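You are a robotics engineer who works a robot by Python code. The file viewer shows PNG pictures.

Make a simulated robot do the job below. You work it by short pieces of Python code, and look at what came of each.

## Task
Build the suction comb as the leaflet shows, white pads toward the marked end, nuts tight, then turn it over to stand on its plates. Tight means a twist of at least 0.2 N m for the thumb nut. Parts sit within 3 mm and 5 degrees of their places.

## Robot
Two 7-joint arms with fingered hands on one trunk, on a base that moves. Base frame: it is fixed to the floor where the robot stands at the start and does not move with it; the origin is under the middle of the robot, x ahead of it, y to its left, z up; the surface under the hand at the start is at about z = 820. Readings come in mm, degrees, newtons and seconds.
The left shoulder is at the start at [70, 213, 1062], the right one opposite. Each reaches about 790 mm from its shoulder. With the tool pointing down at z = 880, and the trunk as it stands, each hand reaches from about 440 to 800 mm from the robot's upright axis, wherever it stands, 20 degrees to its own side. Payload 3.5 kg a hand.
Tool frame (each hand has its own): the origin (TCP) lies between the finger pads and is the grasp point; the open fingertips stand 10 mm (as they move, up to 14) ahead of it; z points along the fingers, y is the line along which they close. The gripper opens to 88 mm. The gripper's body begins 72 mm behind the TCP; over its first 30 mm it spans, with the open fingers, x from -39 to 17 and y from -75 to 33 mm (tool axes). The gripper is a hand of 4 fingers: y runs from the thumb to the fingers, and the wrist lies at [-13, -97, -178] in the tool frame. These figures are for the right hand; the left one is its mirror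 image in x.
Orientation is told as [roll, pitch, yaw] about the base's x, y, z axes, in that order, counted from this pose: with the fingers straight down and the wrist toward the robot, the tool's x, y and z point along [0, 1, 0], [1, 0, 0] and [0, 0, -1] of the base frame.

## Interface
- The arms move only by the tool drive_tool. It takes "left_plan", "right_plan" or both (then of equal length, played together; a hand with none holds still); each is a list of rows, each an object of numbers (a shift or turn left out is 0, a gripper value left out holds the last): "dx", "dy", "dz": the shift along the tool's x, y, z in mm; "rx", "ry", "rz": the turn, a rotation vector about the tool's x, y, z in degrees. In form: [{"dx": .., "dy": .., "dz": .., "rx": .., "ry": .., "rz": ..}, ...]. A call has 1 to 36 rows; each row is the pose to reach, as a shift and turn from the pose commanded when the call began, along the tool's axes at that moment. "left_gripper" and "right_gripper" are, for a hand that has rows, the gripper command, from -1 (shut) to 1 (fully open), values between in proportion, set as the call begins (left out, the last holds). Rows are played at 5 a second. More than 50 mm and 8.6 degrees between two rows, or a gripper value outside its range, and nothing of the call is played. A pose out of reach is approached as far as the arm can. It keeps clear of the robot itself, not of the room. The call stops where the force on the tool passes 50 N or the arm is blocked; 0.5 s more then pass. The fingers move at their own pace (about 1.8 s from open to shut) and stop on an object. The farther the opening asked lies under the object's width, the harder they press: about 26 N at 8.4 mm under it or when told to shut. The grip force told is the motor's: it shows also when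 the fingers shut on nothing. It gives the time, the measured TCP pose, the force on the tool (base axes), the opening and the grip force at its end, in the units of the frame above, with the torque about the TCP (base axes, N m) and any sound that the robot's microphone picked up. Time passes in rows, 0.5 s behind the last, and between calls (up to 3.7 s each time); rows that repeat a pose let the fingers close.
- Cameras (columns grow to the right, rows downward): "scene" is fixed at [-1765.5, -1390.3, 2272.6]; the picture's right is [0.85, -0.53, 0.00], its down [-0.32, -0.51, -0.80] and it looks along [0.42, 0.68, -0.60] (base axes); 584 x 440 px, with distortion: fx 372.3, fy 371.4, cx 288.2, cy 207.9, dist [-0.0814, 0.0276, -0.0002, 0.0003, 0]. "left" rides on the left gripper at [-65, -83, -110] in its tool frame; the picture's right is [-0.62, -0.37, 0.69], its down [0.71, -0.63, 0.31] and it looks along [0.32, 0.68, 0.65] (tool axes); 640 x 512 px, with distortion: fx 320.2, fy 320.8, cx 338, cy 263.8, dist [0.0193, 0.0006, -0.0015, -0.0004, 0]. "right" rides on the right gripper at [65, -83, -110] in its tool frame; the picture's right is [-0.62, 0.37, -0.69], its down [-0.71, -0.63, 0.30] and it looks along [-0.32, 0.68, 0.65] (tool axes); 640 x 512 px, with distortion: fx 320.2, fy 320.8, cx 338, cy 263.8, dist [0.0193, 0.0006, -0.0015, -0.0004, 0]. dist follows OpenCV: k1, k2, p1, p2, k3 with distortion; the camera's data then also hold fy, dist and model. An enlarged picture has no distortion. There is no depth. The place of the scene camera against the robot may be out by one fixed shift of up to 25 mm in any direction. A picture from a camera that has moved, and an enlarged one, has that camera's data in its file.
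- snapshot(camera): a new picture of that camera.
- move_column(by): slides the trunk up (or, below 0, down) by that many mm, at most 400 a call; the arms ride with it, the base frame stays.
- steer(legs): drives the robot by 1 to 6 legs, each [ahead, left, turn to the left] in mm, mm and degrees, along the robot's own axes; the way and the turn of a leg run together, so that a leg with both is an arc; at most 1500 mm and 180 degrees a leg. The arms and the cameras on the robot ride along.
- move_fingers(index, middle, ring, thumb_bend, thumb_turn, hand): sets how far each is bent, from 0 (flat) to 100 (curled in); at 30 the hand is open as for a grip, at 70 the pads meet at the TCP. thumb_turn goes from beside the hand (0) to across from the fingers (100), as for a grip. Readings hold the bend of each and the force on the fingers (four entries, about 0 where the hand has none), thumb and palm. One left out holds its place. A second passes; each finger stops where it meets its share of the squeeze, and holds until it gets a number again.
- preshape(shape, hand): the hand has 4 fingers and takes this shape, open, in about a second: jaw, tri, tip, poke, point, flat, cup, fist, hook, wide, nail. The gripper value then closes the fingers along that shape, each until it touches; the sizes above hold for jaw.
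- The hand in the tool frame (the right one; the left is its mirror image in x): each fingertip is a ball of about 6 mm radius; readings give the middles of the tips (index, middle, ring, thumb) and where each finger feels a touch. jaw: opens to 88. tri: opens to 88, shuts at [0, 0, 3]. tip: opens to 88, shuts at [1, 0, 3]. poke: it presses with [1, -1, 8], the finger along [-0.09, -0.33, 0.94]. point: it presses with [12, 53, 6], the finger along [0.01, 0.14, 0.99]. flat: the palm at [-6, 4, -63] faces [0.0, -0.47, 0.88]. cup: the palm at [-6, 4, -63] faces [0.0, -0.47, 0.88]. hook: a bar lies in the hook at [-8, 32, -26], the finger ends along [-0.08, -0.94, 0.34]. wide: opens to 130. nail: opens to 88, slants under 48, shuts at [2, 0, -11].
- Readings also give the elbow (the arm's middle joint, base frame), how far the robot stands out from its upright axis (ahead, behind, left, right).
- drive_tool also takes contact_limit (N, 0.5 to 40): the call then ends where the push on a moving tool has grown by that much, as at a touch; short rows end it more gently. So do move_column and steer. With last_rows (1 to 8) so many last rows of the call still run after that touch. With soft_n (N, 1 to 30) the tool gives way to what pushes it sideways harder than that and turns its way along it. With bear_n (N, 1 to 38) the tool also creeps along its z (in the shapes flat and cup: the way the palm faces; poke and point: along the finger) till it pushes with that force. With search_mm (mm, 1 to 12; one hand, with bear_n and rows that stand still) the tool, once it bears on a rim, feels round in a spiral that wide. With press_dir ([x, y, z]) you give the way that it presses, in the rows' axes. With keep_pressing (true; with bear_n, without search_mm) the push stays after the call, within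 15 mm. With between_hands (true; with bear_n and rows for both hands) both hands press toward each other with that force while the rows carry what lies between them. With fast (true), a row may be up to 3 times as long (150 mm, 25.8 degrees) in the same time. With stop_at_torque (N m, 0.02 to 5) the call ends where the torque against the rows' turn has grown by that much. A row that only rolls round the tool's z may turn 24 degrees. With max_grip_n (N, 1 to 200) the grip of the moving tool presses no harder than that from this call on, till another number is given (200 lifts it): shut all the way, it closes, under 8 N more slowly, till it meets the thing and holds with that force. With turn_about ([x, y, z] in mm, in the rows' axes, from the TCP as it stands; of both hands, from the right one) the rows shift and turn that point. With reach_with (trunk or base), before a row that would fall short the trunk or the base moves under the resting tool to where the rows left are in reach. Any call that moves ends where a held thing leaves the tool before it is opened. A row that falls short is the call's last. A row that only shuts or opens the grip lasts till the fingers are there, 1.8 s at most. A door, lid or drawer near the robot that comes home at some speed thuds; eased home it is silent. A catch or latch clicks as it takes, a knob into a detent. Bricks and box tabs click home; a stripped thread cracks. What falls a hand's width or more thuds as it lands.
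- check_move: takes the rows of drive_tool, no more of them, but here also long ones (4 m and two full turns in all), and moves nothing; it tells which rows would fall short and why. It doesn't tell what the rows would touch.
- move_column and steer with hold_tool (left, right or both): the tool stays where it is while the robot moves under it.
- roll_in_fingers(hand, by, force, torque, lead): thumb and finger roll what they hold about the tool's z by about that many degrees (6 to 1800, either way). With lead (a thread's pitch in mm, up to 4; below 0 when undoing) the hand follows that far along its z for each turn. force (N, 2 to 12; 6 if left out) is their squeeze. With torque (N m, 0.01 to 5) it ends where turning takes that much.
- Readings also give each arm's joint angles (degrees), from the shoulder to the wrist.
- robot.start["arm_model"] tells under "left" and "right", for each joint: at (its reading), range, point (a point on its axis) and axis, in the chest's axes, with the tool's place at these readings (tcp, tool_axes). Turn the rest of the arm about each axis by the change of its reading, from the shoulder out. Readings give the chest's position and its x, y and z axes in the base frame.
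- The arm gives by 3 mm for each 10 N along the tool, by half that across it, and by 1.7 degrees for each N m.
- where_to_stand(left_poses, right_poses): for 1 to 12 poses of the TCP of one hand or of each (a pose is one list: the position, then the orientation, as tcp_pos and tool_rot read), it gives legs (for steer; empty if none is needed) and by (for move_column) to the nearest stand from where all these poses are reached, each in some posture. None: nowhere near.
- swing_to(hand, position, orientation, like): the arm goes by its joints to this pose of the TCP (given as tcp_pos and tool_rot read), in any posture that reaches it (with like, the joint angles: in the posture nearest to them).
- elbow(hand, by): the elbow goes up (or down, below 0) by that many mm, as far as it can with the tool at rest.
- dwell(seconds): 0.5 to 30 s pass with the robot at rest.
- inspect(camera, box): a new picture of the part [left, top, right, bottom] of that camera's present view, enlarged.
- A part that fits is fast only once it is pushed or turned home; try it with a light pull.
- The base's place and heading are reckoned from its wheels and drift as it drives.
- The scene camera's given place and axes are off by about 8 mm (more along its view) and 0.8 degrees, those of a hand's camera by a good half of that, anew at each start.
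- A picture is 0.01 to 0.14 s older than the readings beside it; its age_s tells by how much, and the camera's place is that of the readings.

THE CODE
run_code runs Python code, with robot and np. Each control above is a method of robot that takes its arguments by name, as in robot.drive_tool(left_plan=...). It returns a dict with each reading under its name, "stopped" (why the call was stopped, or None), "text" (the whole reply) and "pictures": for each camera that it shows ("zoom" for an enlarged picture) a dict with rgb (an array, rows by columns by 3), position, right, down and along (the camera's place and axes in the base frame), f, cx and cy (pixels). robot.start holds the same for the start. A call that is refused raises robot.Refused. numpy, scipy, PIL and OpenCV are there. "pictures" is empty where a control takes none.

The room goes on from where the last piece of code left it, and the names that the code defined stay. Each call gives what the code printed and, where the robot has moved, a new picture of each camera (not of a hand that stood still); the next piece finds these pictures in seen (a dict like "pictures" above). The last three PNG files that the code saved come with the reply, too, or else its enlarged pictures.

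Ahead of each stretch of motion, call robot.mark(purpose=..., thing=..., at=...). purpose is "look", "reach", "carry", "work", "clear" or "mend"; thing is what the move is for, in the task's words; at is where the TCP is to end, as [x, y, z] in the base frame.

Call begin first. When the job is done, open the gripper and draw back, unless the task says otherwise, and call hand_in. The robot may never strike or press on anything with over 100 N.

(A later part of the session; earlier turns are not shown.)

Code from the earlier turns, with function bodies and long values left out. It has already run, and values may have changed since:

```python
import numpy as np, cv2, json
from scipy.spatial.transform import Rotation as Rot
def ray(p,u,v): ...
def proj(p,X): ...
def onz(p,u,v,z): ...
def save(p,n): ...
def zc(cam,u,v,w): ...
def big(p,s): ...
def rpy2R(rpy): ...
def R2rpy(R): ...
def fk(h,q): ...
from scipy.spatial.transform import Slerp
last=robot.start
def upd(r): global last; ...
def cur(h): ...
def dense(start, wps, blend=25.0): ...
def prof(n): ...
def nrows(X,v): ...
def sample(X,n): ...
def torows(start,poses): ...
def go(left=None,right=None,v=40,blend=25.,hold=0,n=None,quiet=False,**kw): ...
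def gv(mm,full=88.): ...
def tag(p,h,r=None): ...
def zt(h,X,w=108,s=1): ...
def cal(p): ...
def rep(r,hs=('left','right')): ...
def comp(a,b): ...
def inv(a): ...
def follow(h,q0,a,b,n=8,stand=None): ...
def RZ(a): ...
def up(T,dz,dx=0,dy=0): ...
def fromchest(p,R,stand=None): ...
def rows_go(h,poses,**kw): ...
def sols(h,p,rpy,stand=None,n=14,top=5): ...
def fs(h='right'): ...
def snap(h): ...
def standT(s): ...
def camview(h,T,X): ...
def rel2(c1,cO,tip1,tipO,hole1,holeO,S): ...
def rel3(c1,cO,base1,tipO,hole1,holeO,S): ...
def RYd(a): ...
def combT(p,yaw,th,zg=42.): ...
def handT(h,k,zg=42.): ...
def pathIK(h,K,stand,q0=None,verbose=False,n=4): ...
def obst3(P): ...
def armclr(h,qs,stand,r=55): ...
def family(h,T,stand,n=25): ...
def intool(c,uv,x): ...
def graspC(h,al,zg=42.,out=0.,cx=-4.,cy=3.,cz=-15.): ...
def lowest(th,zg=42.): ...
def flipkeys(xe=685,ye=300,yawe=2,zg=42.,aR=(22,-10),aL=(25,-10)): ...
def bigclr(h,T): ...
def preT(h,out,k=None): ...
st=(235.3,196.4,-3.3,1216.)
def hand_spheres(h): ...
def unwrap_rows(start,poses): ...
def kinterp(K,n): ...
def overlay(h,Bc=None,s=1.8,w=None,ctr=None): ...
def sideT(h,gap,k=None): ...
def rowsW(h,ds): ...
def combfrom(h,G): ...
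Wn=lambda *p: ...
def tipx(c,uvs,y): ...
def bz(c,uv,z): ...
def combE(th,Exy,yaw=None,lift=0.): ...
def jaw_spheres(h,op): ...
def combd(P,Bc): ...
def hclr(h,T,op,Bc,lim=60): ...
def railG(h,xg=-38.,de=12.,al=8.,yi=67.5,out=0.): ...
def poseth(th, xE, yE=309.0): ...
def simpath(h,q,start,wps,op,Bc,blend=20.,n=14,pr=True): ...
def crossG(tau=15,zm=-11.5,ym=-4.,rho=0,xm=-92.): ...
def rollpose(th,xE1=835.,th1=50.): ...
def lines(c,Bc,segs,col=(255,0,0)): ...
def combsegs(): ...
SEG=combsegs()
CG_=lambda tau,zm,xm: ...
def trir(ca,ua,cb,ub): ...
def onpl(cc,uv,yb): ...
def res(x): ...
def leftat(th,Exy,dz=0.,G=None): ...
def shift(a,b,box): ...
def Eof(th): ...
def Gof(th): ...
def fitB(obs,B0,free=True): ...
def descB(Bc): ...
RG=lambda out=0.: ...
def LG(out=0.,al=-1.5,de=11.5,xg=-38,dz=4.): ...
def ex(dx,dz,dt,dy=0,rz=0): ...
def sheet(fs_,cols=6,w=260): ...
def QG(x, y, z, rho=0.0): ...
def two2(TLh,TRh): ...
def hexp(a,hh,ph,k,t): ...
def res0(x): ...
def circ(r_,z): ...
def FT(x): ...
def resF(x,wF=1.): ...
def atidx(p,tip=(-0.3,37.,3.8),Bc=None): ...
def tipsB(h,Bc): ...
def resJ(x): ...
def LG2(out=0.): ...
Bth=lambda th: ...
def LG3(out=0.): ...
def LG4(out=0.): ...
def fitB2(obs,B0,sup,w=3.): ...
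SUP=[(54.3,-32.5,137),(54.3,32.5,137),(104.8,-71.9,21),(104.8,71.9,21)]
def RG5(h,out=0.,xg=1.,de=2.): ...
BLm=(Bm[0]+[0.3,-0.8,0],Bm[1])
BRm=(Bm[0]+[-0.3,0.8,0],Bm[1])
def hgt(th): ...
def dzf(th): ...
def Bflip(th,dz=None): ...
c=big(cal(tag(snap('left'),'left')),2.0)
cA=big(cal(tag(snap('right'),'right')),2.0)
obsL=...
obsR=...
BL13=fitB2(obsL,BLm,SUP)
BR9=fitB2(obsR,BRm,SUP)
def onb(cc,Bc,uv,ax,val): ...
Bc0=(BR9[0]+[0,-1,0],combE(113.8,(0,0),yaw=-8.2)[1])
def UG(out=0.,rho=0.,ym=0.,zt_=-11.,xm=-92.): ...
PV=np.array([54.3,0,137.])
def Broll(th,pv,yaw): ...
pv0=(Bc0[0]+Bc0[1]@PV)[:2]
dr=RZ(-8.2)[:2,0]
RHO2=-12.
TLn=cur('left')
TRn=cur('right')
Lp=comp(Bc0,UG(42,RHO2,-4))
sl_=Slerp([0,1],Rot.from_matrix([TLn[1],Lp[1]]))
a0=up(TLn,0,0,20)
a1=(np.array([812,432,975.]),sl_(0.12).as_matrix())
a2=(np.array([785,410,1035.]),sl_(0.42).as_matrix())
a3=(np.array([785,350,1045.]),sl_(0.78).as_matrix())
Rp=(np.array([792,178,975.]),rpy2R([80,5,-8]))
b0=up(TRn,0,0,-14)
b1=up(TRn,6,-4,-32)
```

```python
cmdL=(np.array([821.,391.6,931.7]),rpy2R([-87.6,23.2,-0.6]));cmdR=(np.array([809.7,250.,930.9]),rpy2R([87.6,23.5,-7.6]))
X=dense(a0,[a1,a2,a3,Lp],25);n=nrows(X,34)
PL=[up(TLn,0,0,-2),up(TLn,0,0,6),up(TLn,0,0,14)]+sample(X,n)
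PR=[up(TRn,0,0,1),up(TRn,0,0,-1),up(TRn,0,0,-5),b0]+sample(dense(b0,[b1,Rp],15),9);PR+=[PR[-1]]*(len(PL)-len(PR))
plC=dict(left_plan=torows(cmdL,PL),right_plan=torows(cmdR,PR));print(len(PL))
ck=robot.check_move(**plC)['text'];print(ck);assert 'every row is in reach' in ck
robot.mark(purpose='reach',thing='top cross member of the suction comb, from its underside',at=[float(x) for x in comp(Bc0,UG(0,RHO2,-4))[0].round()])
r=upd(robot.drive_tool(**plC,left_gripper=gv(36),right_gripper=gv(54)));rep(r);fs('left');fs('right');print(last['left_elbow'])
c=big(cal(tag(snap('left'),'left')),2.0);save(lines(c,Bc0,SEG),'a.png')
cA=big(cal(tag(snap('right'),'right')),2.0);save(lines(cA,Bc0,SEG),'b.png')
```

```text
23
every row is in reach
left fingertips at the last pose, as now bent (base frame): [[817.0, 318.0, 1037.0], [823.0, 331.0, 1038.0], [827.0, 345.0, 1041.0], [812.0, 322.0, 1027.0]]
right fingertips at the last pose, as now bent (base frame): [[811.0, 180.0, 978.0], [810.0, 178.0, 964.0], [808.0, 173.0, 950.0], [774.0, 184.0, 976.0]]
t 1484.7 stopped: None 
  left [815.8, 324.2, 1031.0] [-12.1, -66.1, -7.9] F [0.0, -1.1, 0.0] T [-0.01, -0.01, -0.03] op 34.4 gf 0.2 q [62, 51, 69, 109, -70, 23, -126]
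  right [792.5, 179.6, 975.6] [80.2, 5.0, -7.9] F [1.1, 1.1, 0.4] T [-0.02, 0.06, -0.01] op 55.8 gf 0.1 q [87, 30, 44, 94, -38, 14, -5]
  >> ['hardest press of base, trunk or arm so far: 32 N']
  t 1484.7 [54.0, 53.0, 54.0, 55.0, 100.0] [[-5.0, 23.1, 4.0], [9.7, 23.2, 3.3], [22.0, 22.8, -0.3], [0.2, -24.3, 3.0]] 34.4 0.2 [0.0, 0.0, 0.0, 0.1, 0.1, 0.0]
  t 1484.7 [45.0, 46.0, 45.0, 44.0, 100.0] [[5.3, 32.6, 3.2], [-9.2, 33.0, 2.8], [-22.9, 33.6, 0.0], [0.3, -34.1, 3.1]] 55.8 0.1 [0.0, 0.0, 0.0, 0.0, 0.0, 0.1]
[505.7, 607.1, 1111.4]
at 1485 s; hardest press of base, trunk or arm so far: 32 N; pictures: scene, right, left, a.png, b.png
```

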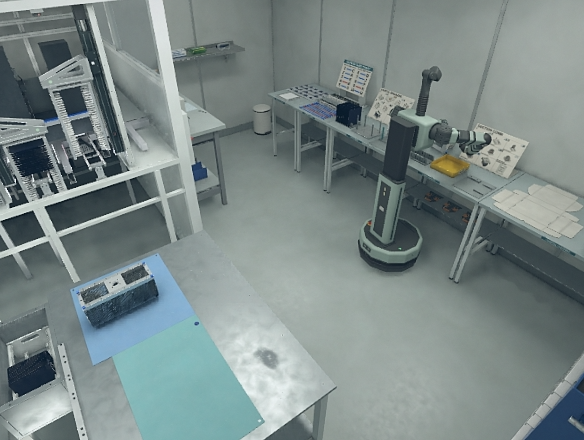

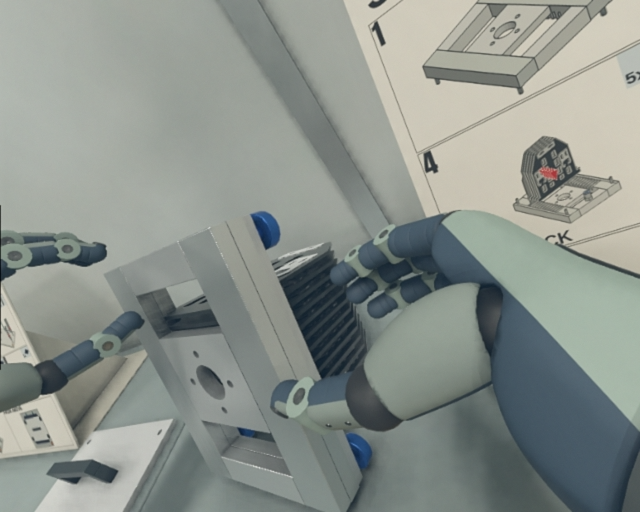

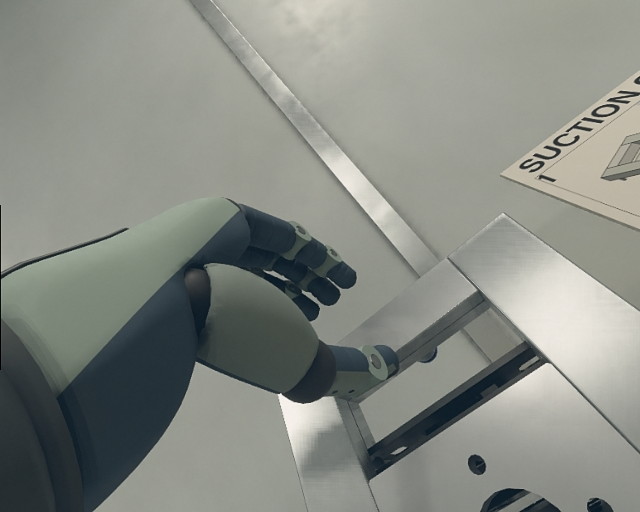

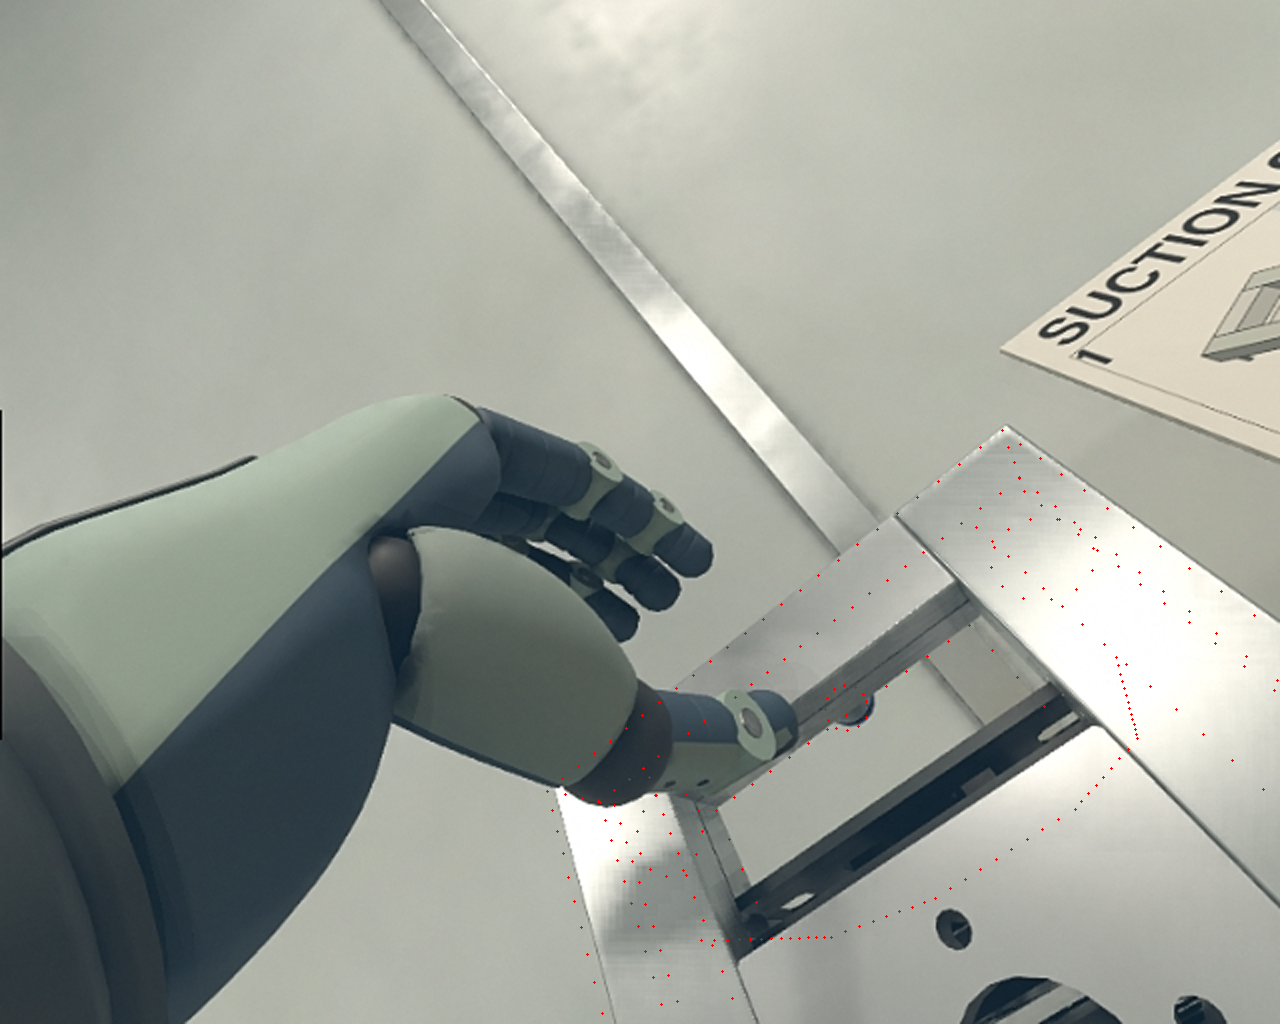

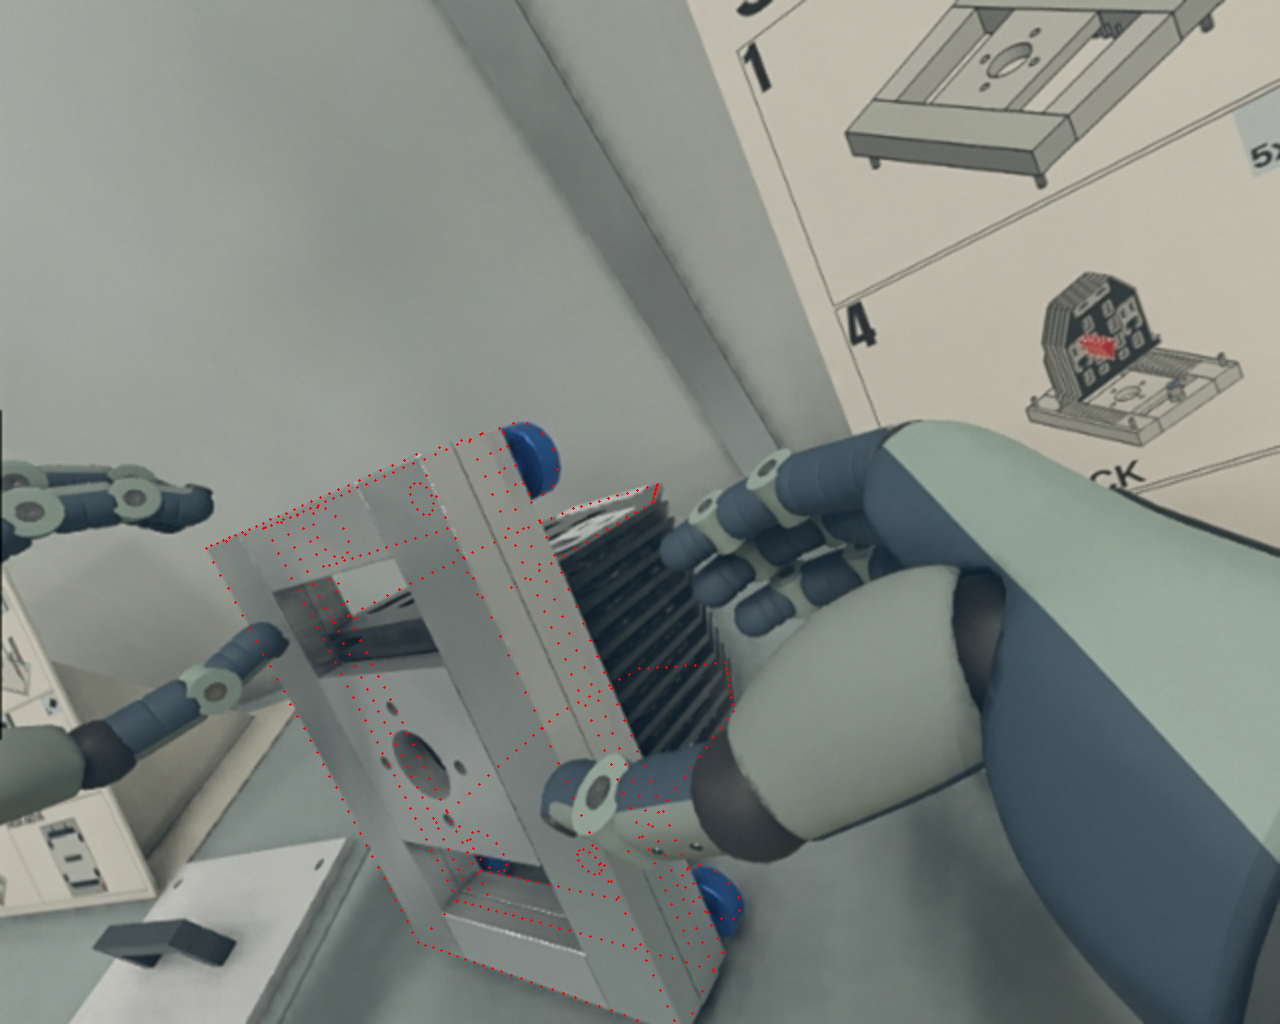

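```python
obsL=[(c,(-104.3,-80,-24.4),(1006,425)),(c,(-104.3,-43.5,-24.4),(895,516)),(c,(-79.6,-43.5,-24.4),(957,578)),(c,(-40.7,-43.5,-24.4),(1096,725)),(c,(-40.7,43.5,-24.4),(738,962)),(c,(-79.6,43.5,-24.4),(669,794)),(c,(-104.3,80,-24.4),(555,788))]
BL14=fitB2(obsL,Bc0,SUP)
obsR=[(cA,(-104.3,-80,-24.4),(418,455)),(cA,(-104.3,80,-24.4),(208,550)),(cA,(-104.3,-43.5,-24.4),(357,483)),(cA,(-104.3,-80,7.3),(501,429)),(cA,(-79.6,43.5,-24.4),(272,592)),(cA,(-79.6,-43.5,-24.4),(394,557)),(cA,(0,0,-24.4),(421,765)),(cA,(104.3,80,-24.4),(420,944)),(cA,(-54.3,-32.5,137),(659,484))]
BR10=fitB2(obsR,Bc0,SUP)
g=comp(inv(BL14),cur('left'));print(g[0],tipsB('left',BL14),tipsB('left',BR10))
```

```text
res [ 8.6 -5.1 -6.1  1.3 -2.9  7.  -3.5 -1.7  4.  -0.9  7.7  0.2 -8.3 -0.6
 -1.8 -2.1  2.3  1.6 -0. ]
centre [824.2 315.9 924.8] theta 114.1 yaw -7.5 roll -0.1 edge [[749.4, 244.9, 839.7], [770.2, 403.6, 839.5]]
res [ 4.1 -0.  -0.4 -0.2 -3.2  2.2  2.4 -1.   1.9 -0.7 -5.8 -0.5  0.7 -0.6
  1.3 -0.2 -1.2  1.  -0.6 -0.8  1.   0.4 -0.4]
centre [826.6 317.9 923.9] theta 113.7 yaw -8.0 roll -0.1 edge [[751.8, 247.5, 838.3], [773.9, 406.0, 838.1]]
[-93.07   6.96 -51.92] [[-116.2, 1.1, -49.2], [-116.3, 15.6, -46.7], [-116.0, 28.4, -47.6], [-68.8, 6.6, -48.9]] [[-116.5, -1.2, -50.8], [-116.6, 13.4, -48.4], [-116.2, 26.1, -49.4], [-69.1, 4.2, -50.8]]
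at 1485 s; hardest press of base, trunk or arm so far: 32 N; pictures: none, as the robot has not moved
```

```python
BL15=(0.7*BL14[0]+0.3*BR10[0],combE(113.9,(0,0),yaw=-7.8)[1])
W_=[comp(BL15,UG(0,RHO2,-2,-30)),comp(BL15,UG(0,RHO2,-4,-10))]
r=go(left=W_,v=6,blend=6,contact_limit=3);fs('left');print(tipsB('left',BL15),tipsB('left',BR10))
c=big(cal(zt('left',cur('left')[0],320)),1.7);save(lines(c,BL15,SEG),'a.png')
cA=big(cal(zt('right',cur('left')[0],200)),1.6);save(lines(cA,BR10,SEG),'b.png')
```

```text
t 1487.0 stopped: None 
  left [848.5, 309.3, 1013.3] [-12.3, -66.1, -7.7] F [-0.1, 0.1, -0.3] T [0.02, -0.03, 0.01] op 34.4 gf 0.0 q [62, 45, 70, 98, -67, 23, -120]
  >> ['hardest press of base, trunk or arm so far: 32 N']
  t 1487.0 [54.0, 53.0, 54.0, 55.0, 100.0] [[-5.0, 23.1, 4.0], [9.7, 23.2, 3.3], [22.0, 22.8, -0.3], [0.2, -24.3, 3.0]] 34.4 0.0 [0.0, 0.0, 0.0, 0.1, 0.0, 0.1]
[[-114.1, -9.7, -10.8], [-114.2, 4.8, -8.4], [-113.8, 17.6, -9.3], [-66.7, -4.4, -10.7]] [[-114.2, -11.3, -12.1], [-114.3, 3.2, -9.7], [-113.9, 16.0, -10.7], [-66.8, -6.1, -12.1]]
at 1487 s; hardest press of base, trunk or arm so far: 32 N; pictures: scene, left, a.png, b.png
```

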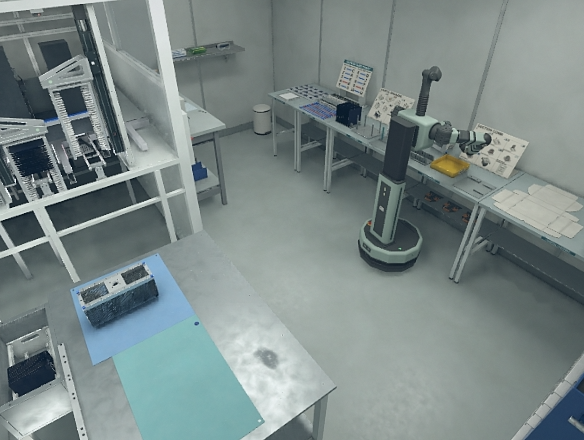

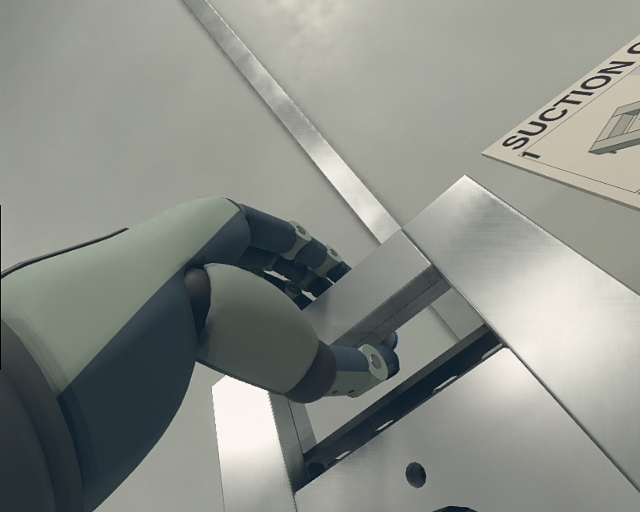

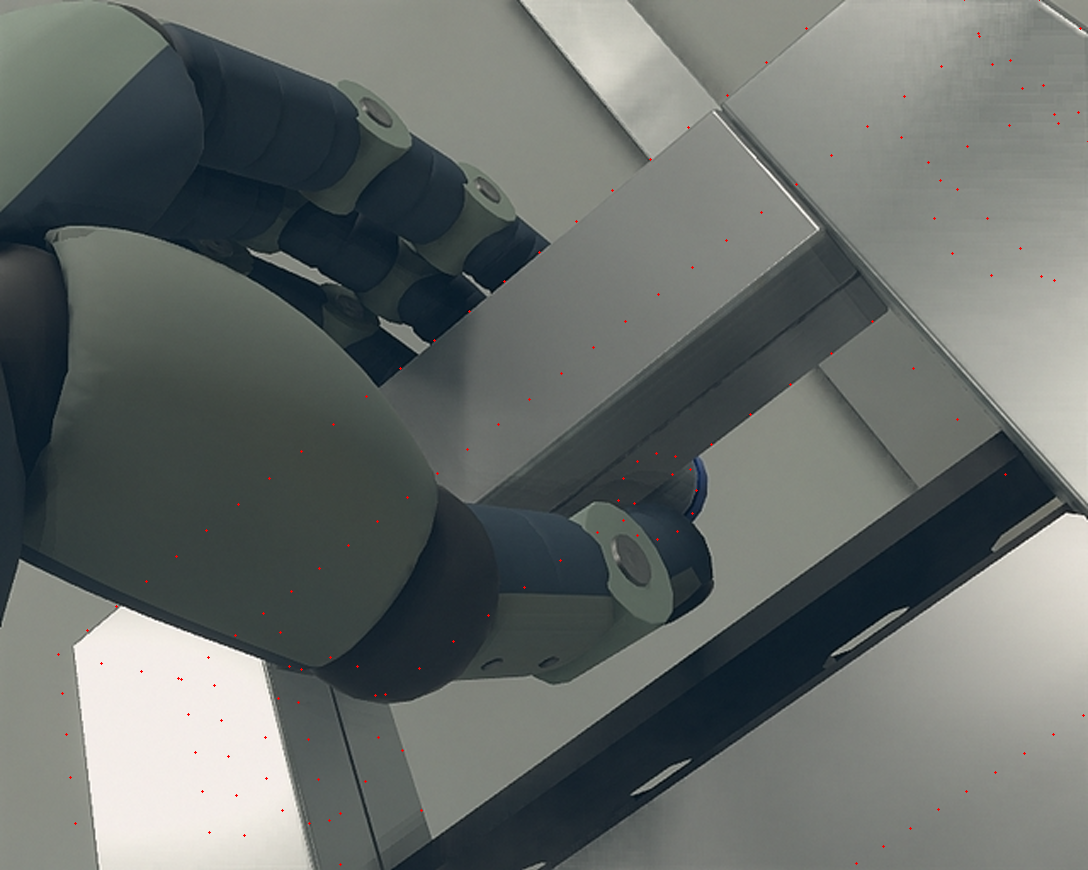

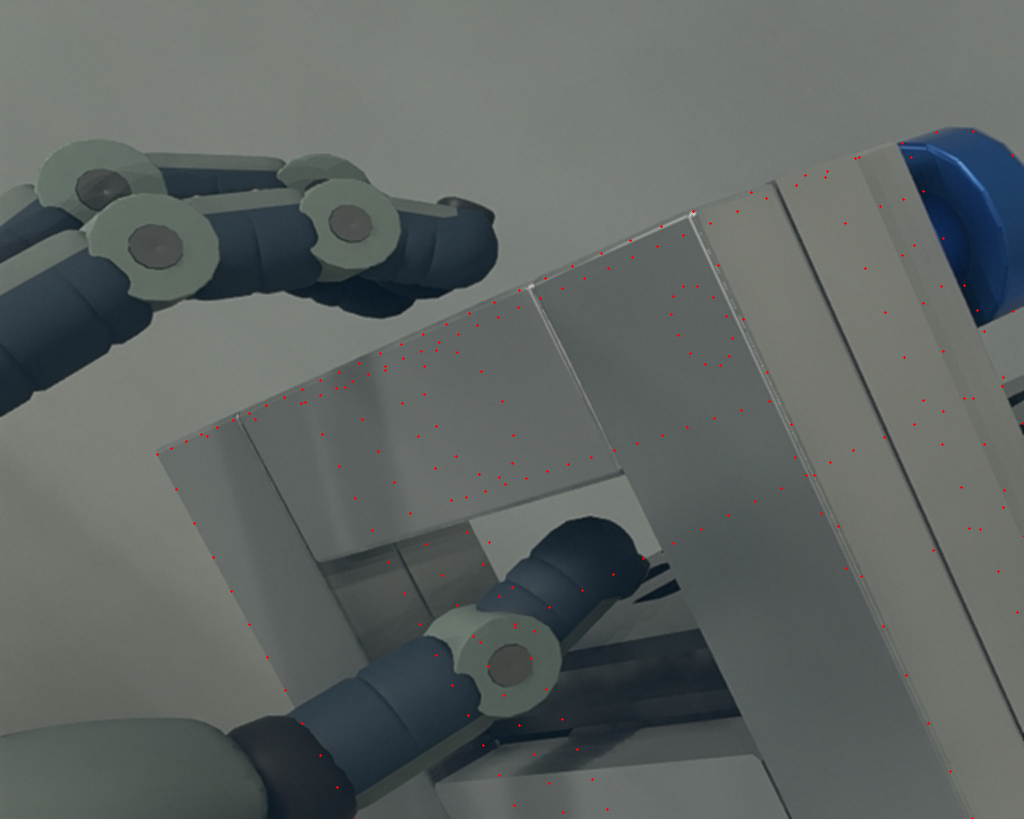

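```python
T_=cur('left');T_=(T_[0]+BL15[1]@[-1.8,0,0.3],T_[1])
r=rows_go('left',[T_]*4,left_gripper=-1.,max_grip_n=22);fs('left')
c=big(cal(zt('left',cur('left')[0],320)),1.7);save(lines(c,BL15,SEG),'a.png')
cA=big(cal(zt('right',cur('left')[0],200)),1.6);save(lines(cA,BR10,SEG),'b.png')
r=upd(robot.dwell(seconds=0.5));rep(r,['left']);fs('left');print(tipsB('left',BL15));print([l for l in r['text'].split('\n') if 'touch' in l])
```

```text
t 1488.3 stopped: None 
  left [850.3, 309.2, 1014.8] [-12.0, -66.2, -7.9] F [0.5, -0.3, 0.9] T [0.07, -0.07, -0.06] op 20.4 gf 21.5 q [62, 45, 70, 98, -66, 23, -120]
  >> ['hardest press of base, trunk or arm so far: 32 N']
  t 1488.3 [61.0, 61.0, 61.0, 60.0, 100.0] [[-4.4, 15.9, 2.9], [9.0, 16.1, 2.6], [22.9, 15.5, 0.2], [-0.3, -17.3, 1.8]] 20.4 21.5 [11.9, 5.4, 4.0, 0.0, 20.6, 0.0]
t 1488.8 stopped: None 
  left [850.1, 308.9, 1014.8] [-11.8, -66.2, -8.4] F [0.4, -1.1, 0.0] T [0.09, -0.06, -0.06] op 18.6 gf 22.0 q [62, 45, 70, 98, -66, 23, -120]
  >> ['hardest press of base, trunk or arm so far: 32 N']
  t 1488.8 [61.0, 61.0, 61.0, 60.0, 100.0] [[-4.1, 15.9, 3.5], [9.0, 16.1, 2.6], [24.6, 17.1, 0.3], [-0.3, -17.3, 1.8]] 18.6 22.0 [12.6, 5.8, 3.7, 0.0, 21.1, 0.0]
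[[-108.9, -9.0, -10.3], [-109.2, 4.0, -8.3], [-110.3, 19.8, -7.3], [-75.7, -4.7, -11.1]]
['left_touch: [[-3.5, 13.0, 3.0], [8.5, 13.1, 2.6], [24.1, 13.0, 0.3], [-0.1, -12.6, 2.4]]']
at 1489 s; hardest press of base, trunk or arm so far: 32 N; pictures: scene, left, a.png, b.png
```

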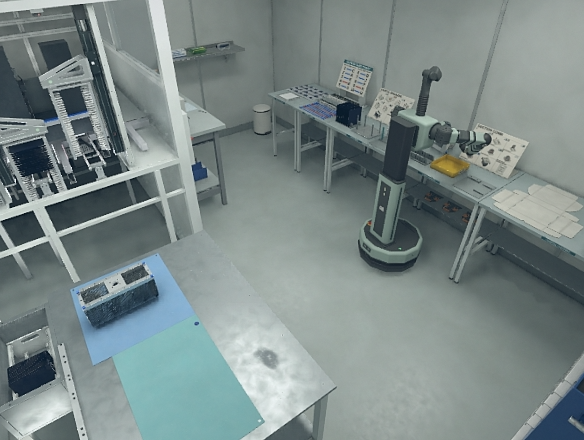

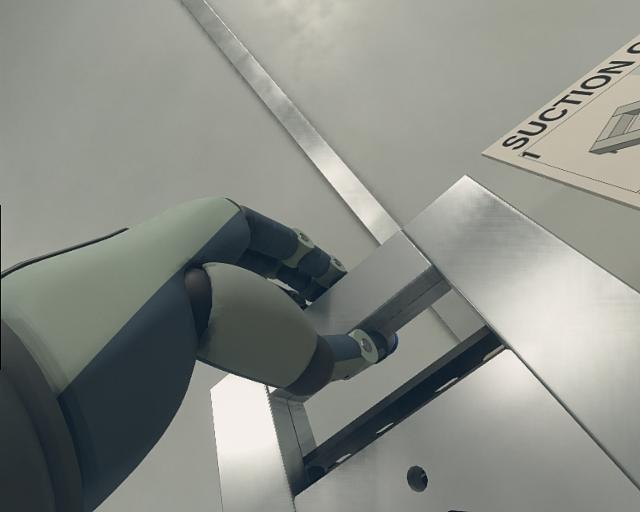

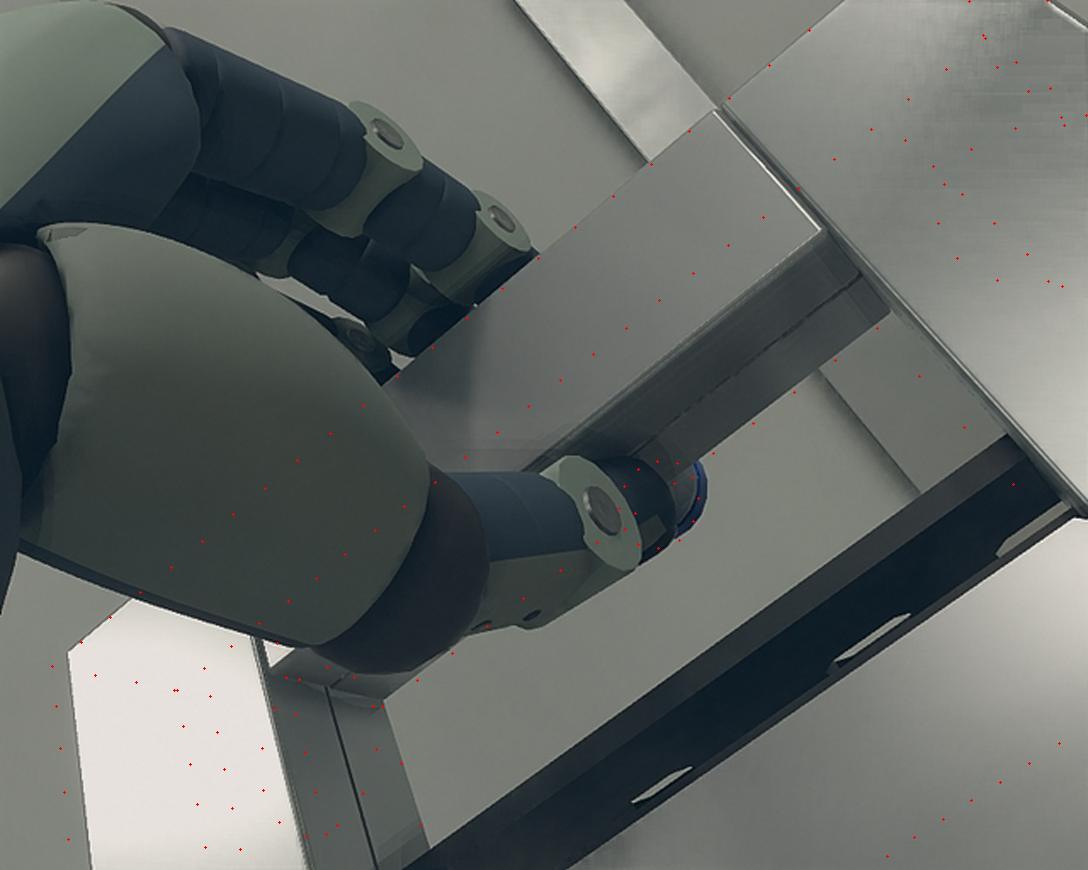

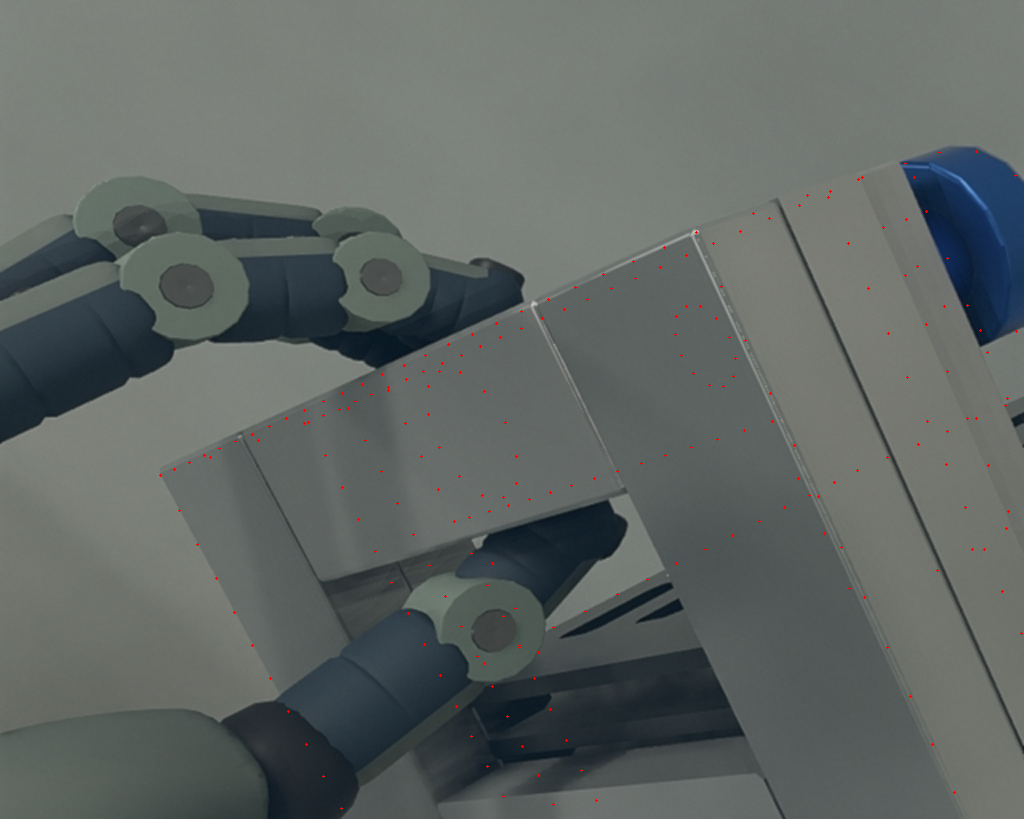

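```python
GU=comp(inv(BL15),cur('left'));T_=cur('left');dr=RZ(-7.9)[:2,0]
u=prof(13);PL=[T_]*3+[up(T_,0,*(-dr*125*s_)) for s_ in u]
rows_=torows(T_,PL);ck=robot.check_move(left_plan=rows_)['text'];print(ck);assert 'every row is in reach' in ck
robot.mark(purpose='carry',thing='suction comb: draw it nearer to make room for turning it over',at=[float(x) for x in PL[-1][0].round()])
r=upd(robot.drive_tool(left_plan=rows_,bear_n=15,press_dir=[float(x) for x in T_[1].T@[0,0,1.]],max_grip_n=20));rep(r,['left']);fs('left');print(last['left_elbow'])
Bn=comp(cur('left'),inv(GU));descB(Bn)
c=big(cal(zt('left',cur('left')[0],320)),1.7);save(lines(c,Bn,SEG),'a.png')
cA=big(cal(tag(snap('right'),'right')),2.0);save(lines(cA,Bn,SEG),'b.png')
```

```text
every row is in reach
left fingertips at the last pose, as now bent (base frame): [[734.0, 320.0, 1029.0], [738.0, 332.0, 1027.0], [741.0, 347.0, 1028.0], [721.0, 326.0, 998.0]]
t 1492.3 stopped: None 
  left [729.0, 327.1, 1026.5] [-12.3, -66.9, -7.6] F [3.4, -0.5, -14.8] T [-0.1, -0.56, 0.01] op 16.1 gf 19.9 q [55, 54, 62, 126, -85, 15, -145]
  >> ['hardest press of base, trunk or arm so far: 32 N']
  t 1492.3 [68.0, 66.0, 65.0, 60.0, 100.0] [[-4.1, 9.4, 1.8], [9.2, 12.6, 2.4], [22.5, 11.4, 0.1], [1.6, -23.0, 2.9]] 16.1 19.9 [10.5, 2.3, 1.0, 0.0, 28.3, 0.0]
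[476.6, 617.9, 1089.8]
centre [704.8 334.1 935.9] theta 113.2 yaw -7.5 roll -0.2 edge [[631.4, 262.7, 850.0], [652.2, 421.4, 849.4]]
at 1492 s; hardest press of base, trunk or arm so far: 32 N; pictures: scene, left, a.png, b.png
```

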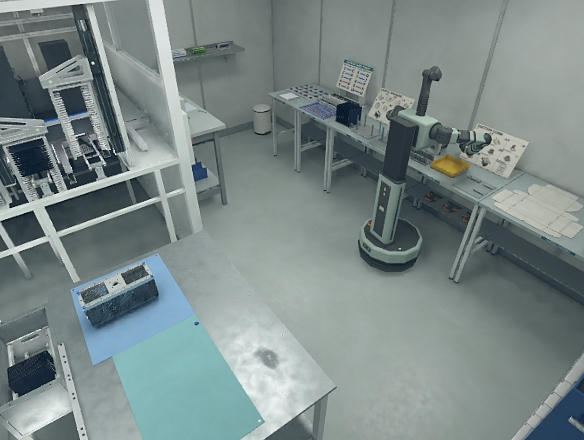

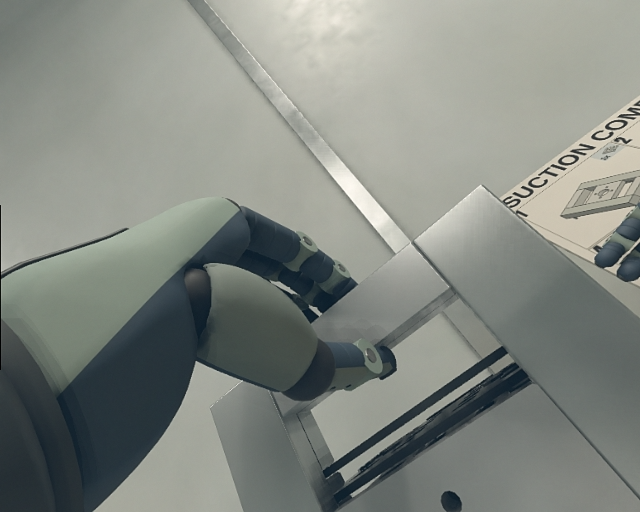

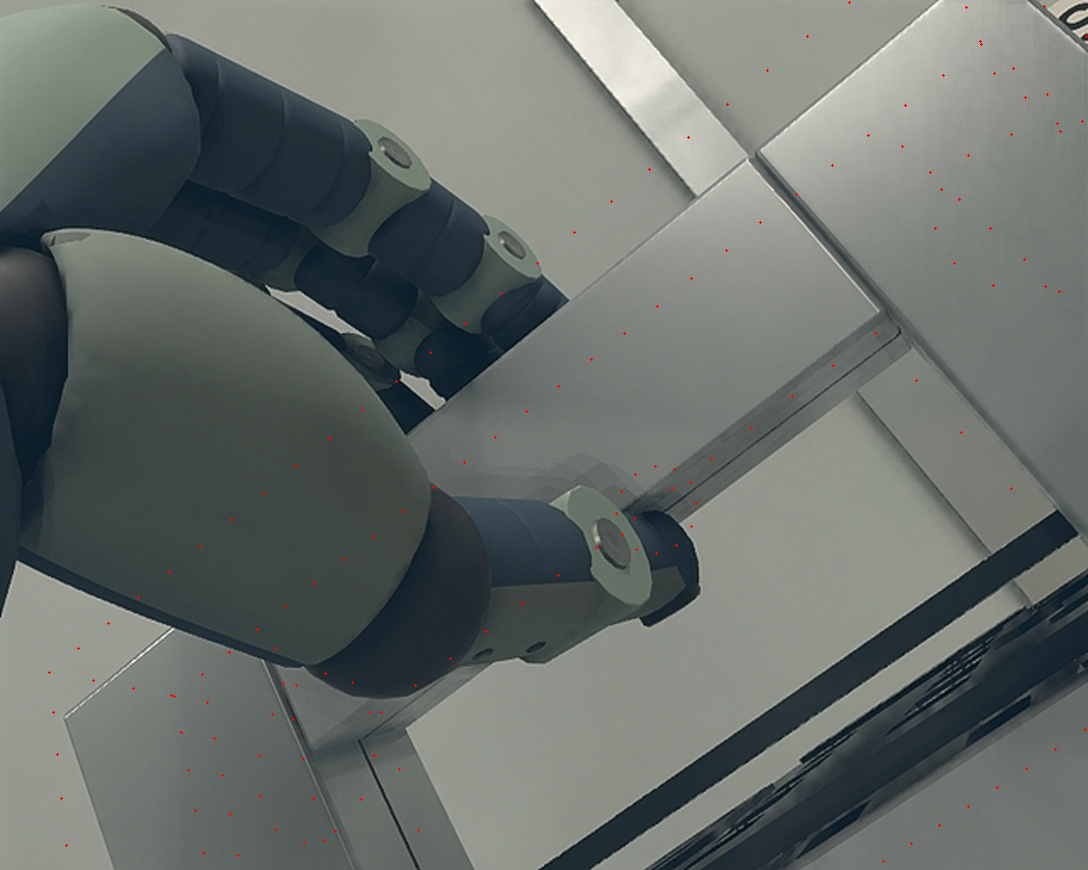

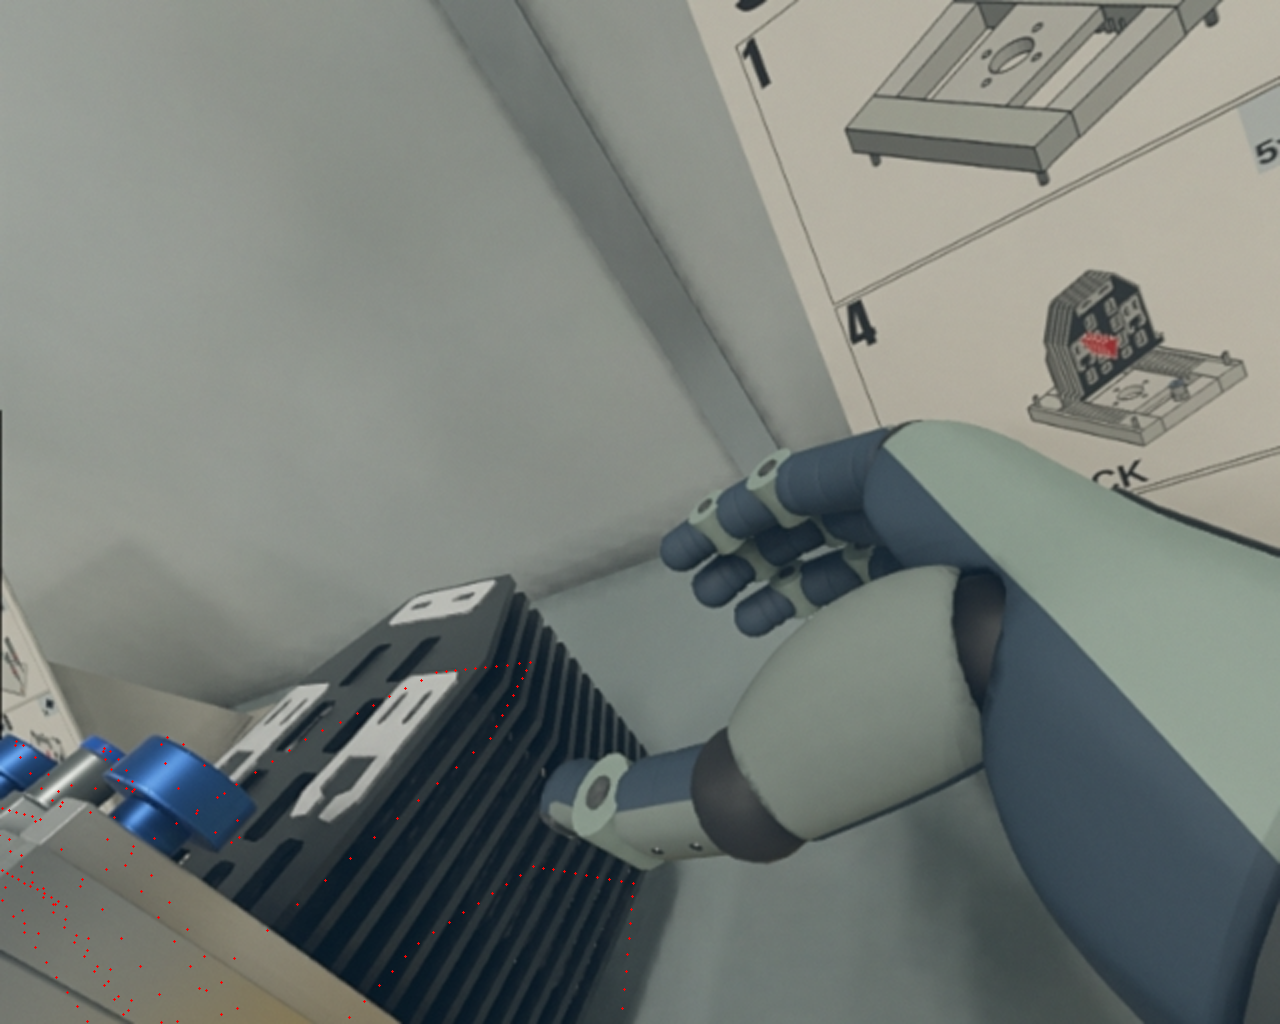

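```python
cfull=big(cal(tag(last['pictures']['left'],'left')),2.0) if 'left' in last.get('pictures',{}) else big(cal(tag(seen['left'],'left')),2.0)
obsL=[(c,(-104.3,-43.5,-24.4),(752,157)),(c,(-79.6,-43.5,-24.4),(882,311)),(c,(-104.3,80,-24.4),(64,717)),(c,(-79.6,43.5,-24.4),(310,751)),(c,(-79.6,-43.5,0),(912,346)),(cfull,(-104.3,-80,-24.4),(966,370)),(cfull,(-40.7,-43.5,-24.4),(1066,762))]
obsR=[(cA,(-54.3,-32.5,137),(509,576)),(cA,(-54.3,-62.5,89),(492,668)),(cA,(-104.3,-80,7.3),(113,816)),(cA,(-91.9,0,25),(108,748)),(cA,(54.3,-32.5,137),(655,765))]
Bg=Broll(100,np.array([840,320.]),-7.5)
B1_=fitB(obsL,Bg);B2_=fitB(obsR[:4],B1_);B3_=fitB(obsL+obsR[:4],B1_)
for Bx in(B1_,B3_):
    print([(Bx[0]+Bx[1]@np.array(p)).round(1).tolist() for p in SUP],tipsB('left',Bx))
z=zc('scene',*proj(snap('scene'),[760,320,900]),98);save(big(z,1.7),'c.png');save(lines(cA,B3_,SEG),'b.png')
```

```text
res mrad [-3.4  2.5 -0.2  0.3 -2.7  3.9  4.9 -5.7 -1.2  8.4  4.2 -6.  -1.7 -1.6]
centre [725.3 329.8 926.2] theta 100.1 yaw -7.1 roll -0.1 edge [[673.3, 255.6, 827.9], [693.2, 414.4, 827.7]]
res mrad [ 3.2  0.7 -2.8 -1.5  0.6  0.2 -0.7  0.4]
centre [727.6 331.3 931.2] theta 98.6 yaw -8.0 roll 5.0 edge [[678.4, 266.4, 825.1], [700.7, 424.2, 839.0]]
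res mrad [  0.7   3.1   3.3   5.2  -3.9  -4.4   4.3 -10.1  -0.3   9.   13.5  -4.6
  -2.3   8.5   3.2   8.1  -9.3  -2.6 -20.3 -19.4  16.5  12. ]
centre [727.6 330.8 926.4] theta 98.7 yaw -7.5 roll 0.8 edge [[677.7, 258.0, 825.9], [698.6, 416.6, 828.1]]
[[845.6, 281.9, 848.7], [853.7, 346.4, 848.6], [718.6, 258.1, 819.4], [736.4, 400.8, 819.3]] [[-108.4, -6.8, -10.8], [-110.8, 6.0, -6.6], [-109.5, 19.5, -6.2], [-76.3, -1.4, -15.8]]
[[849.5, 282.9, 851.4], [858.0, 347.3, 852.3], [723.2, 260.3, 818.6], [742.0, 402.8, 820.6]] [[-108.2, -6.4, -10.2], [-110.3, 6.5, -6.1], [-108.8, 20.0, -5.8], [-76.2, -1.4, -16.0]]
at 1492 s; hardest press of base, trunk or arm so far: 32 N; pictures: c.png, b.png
```

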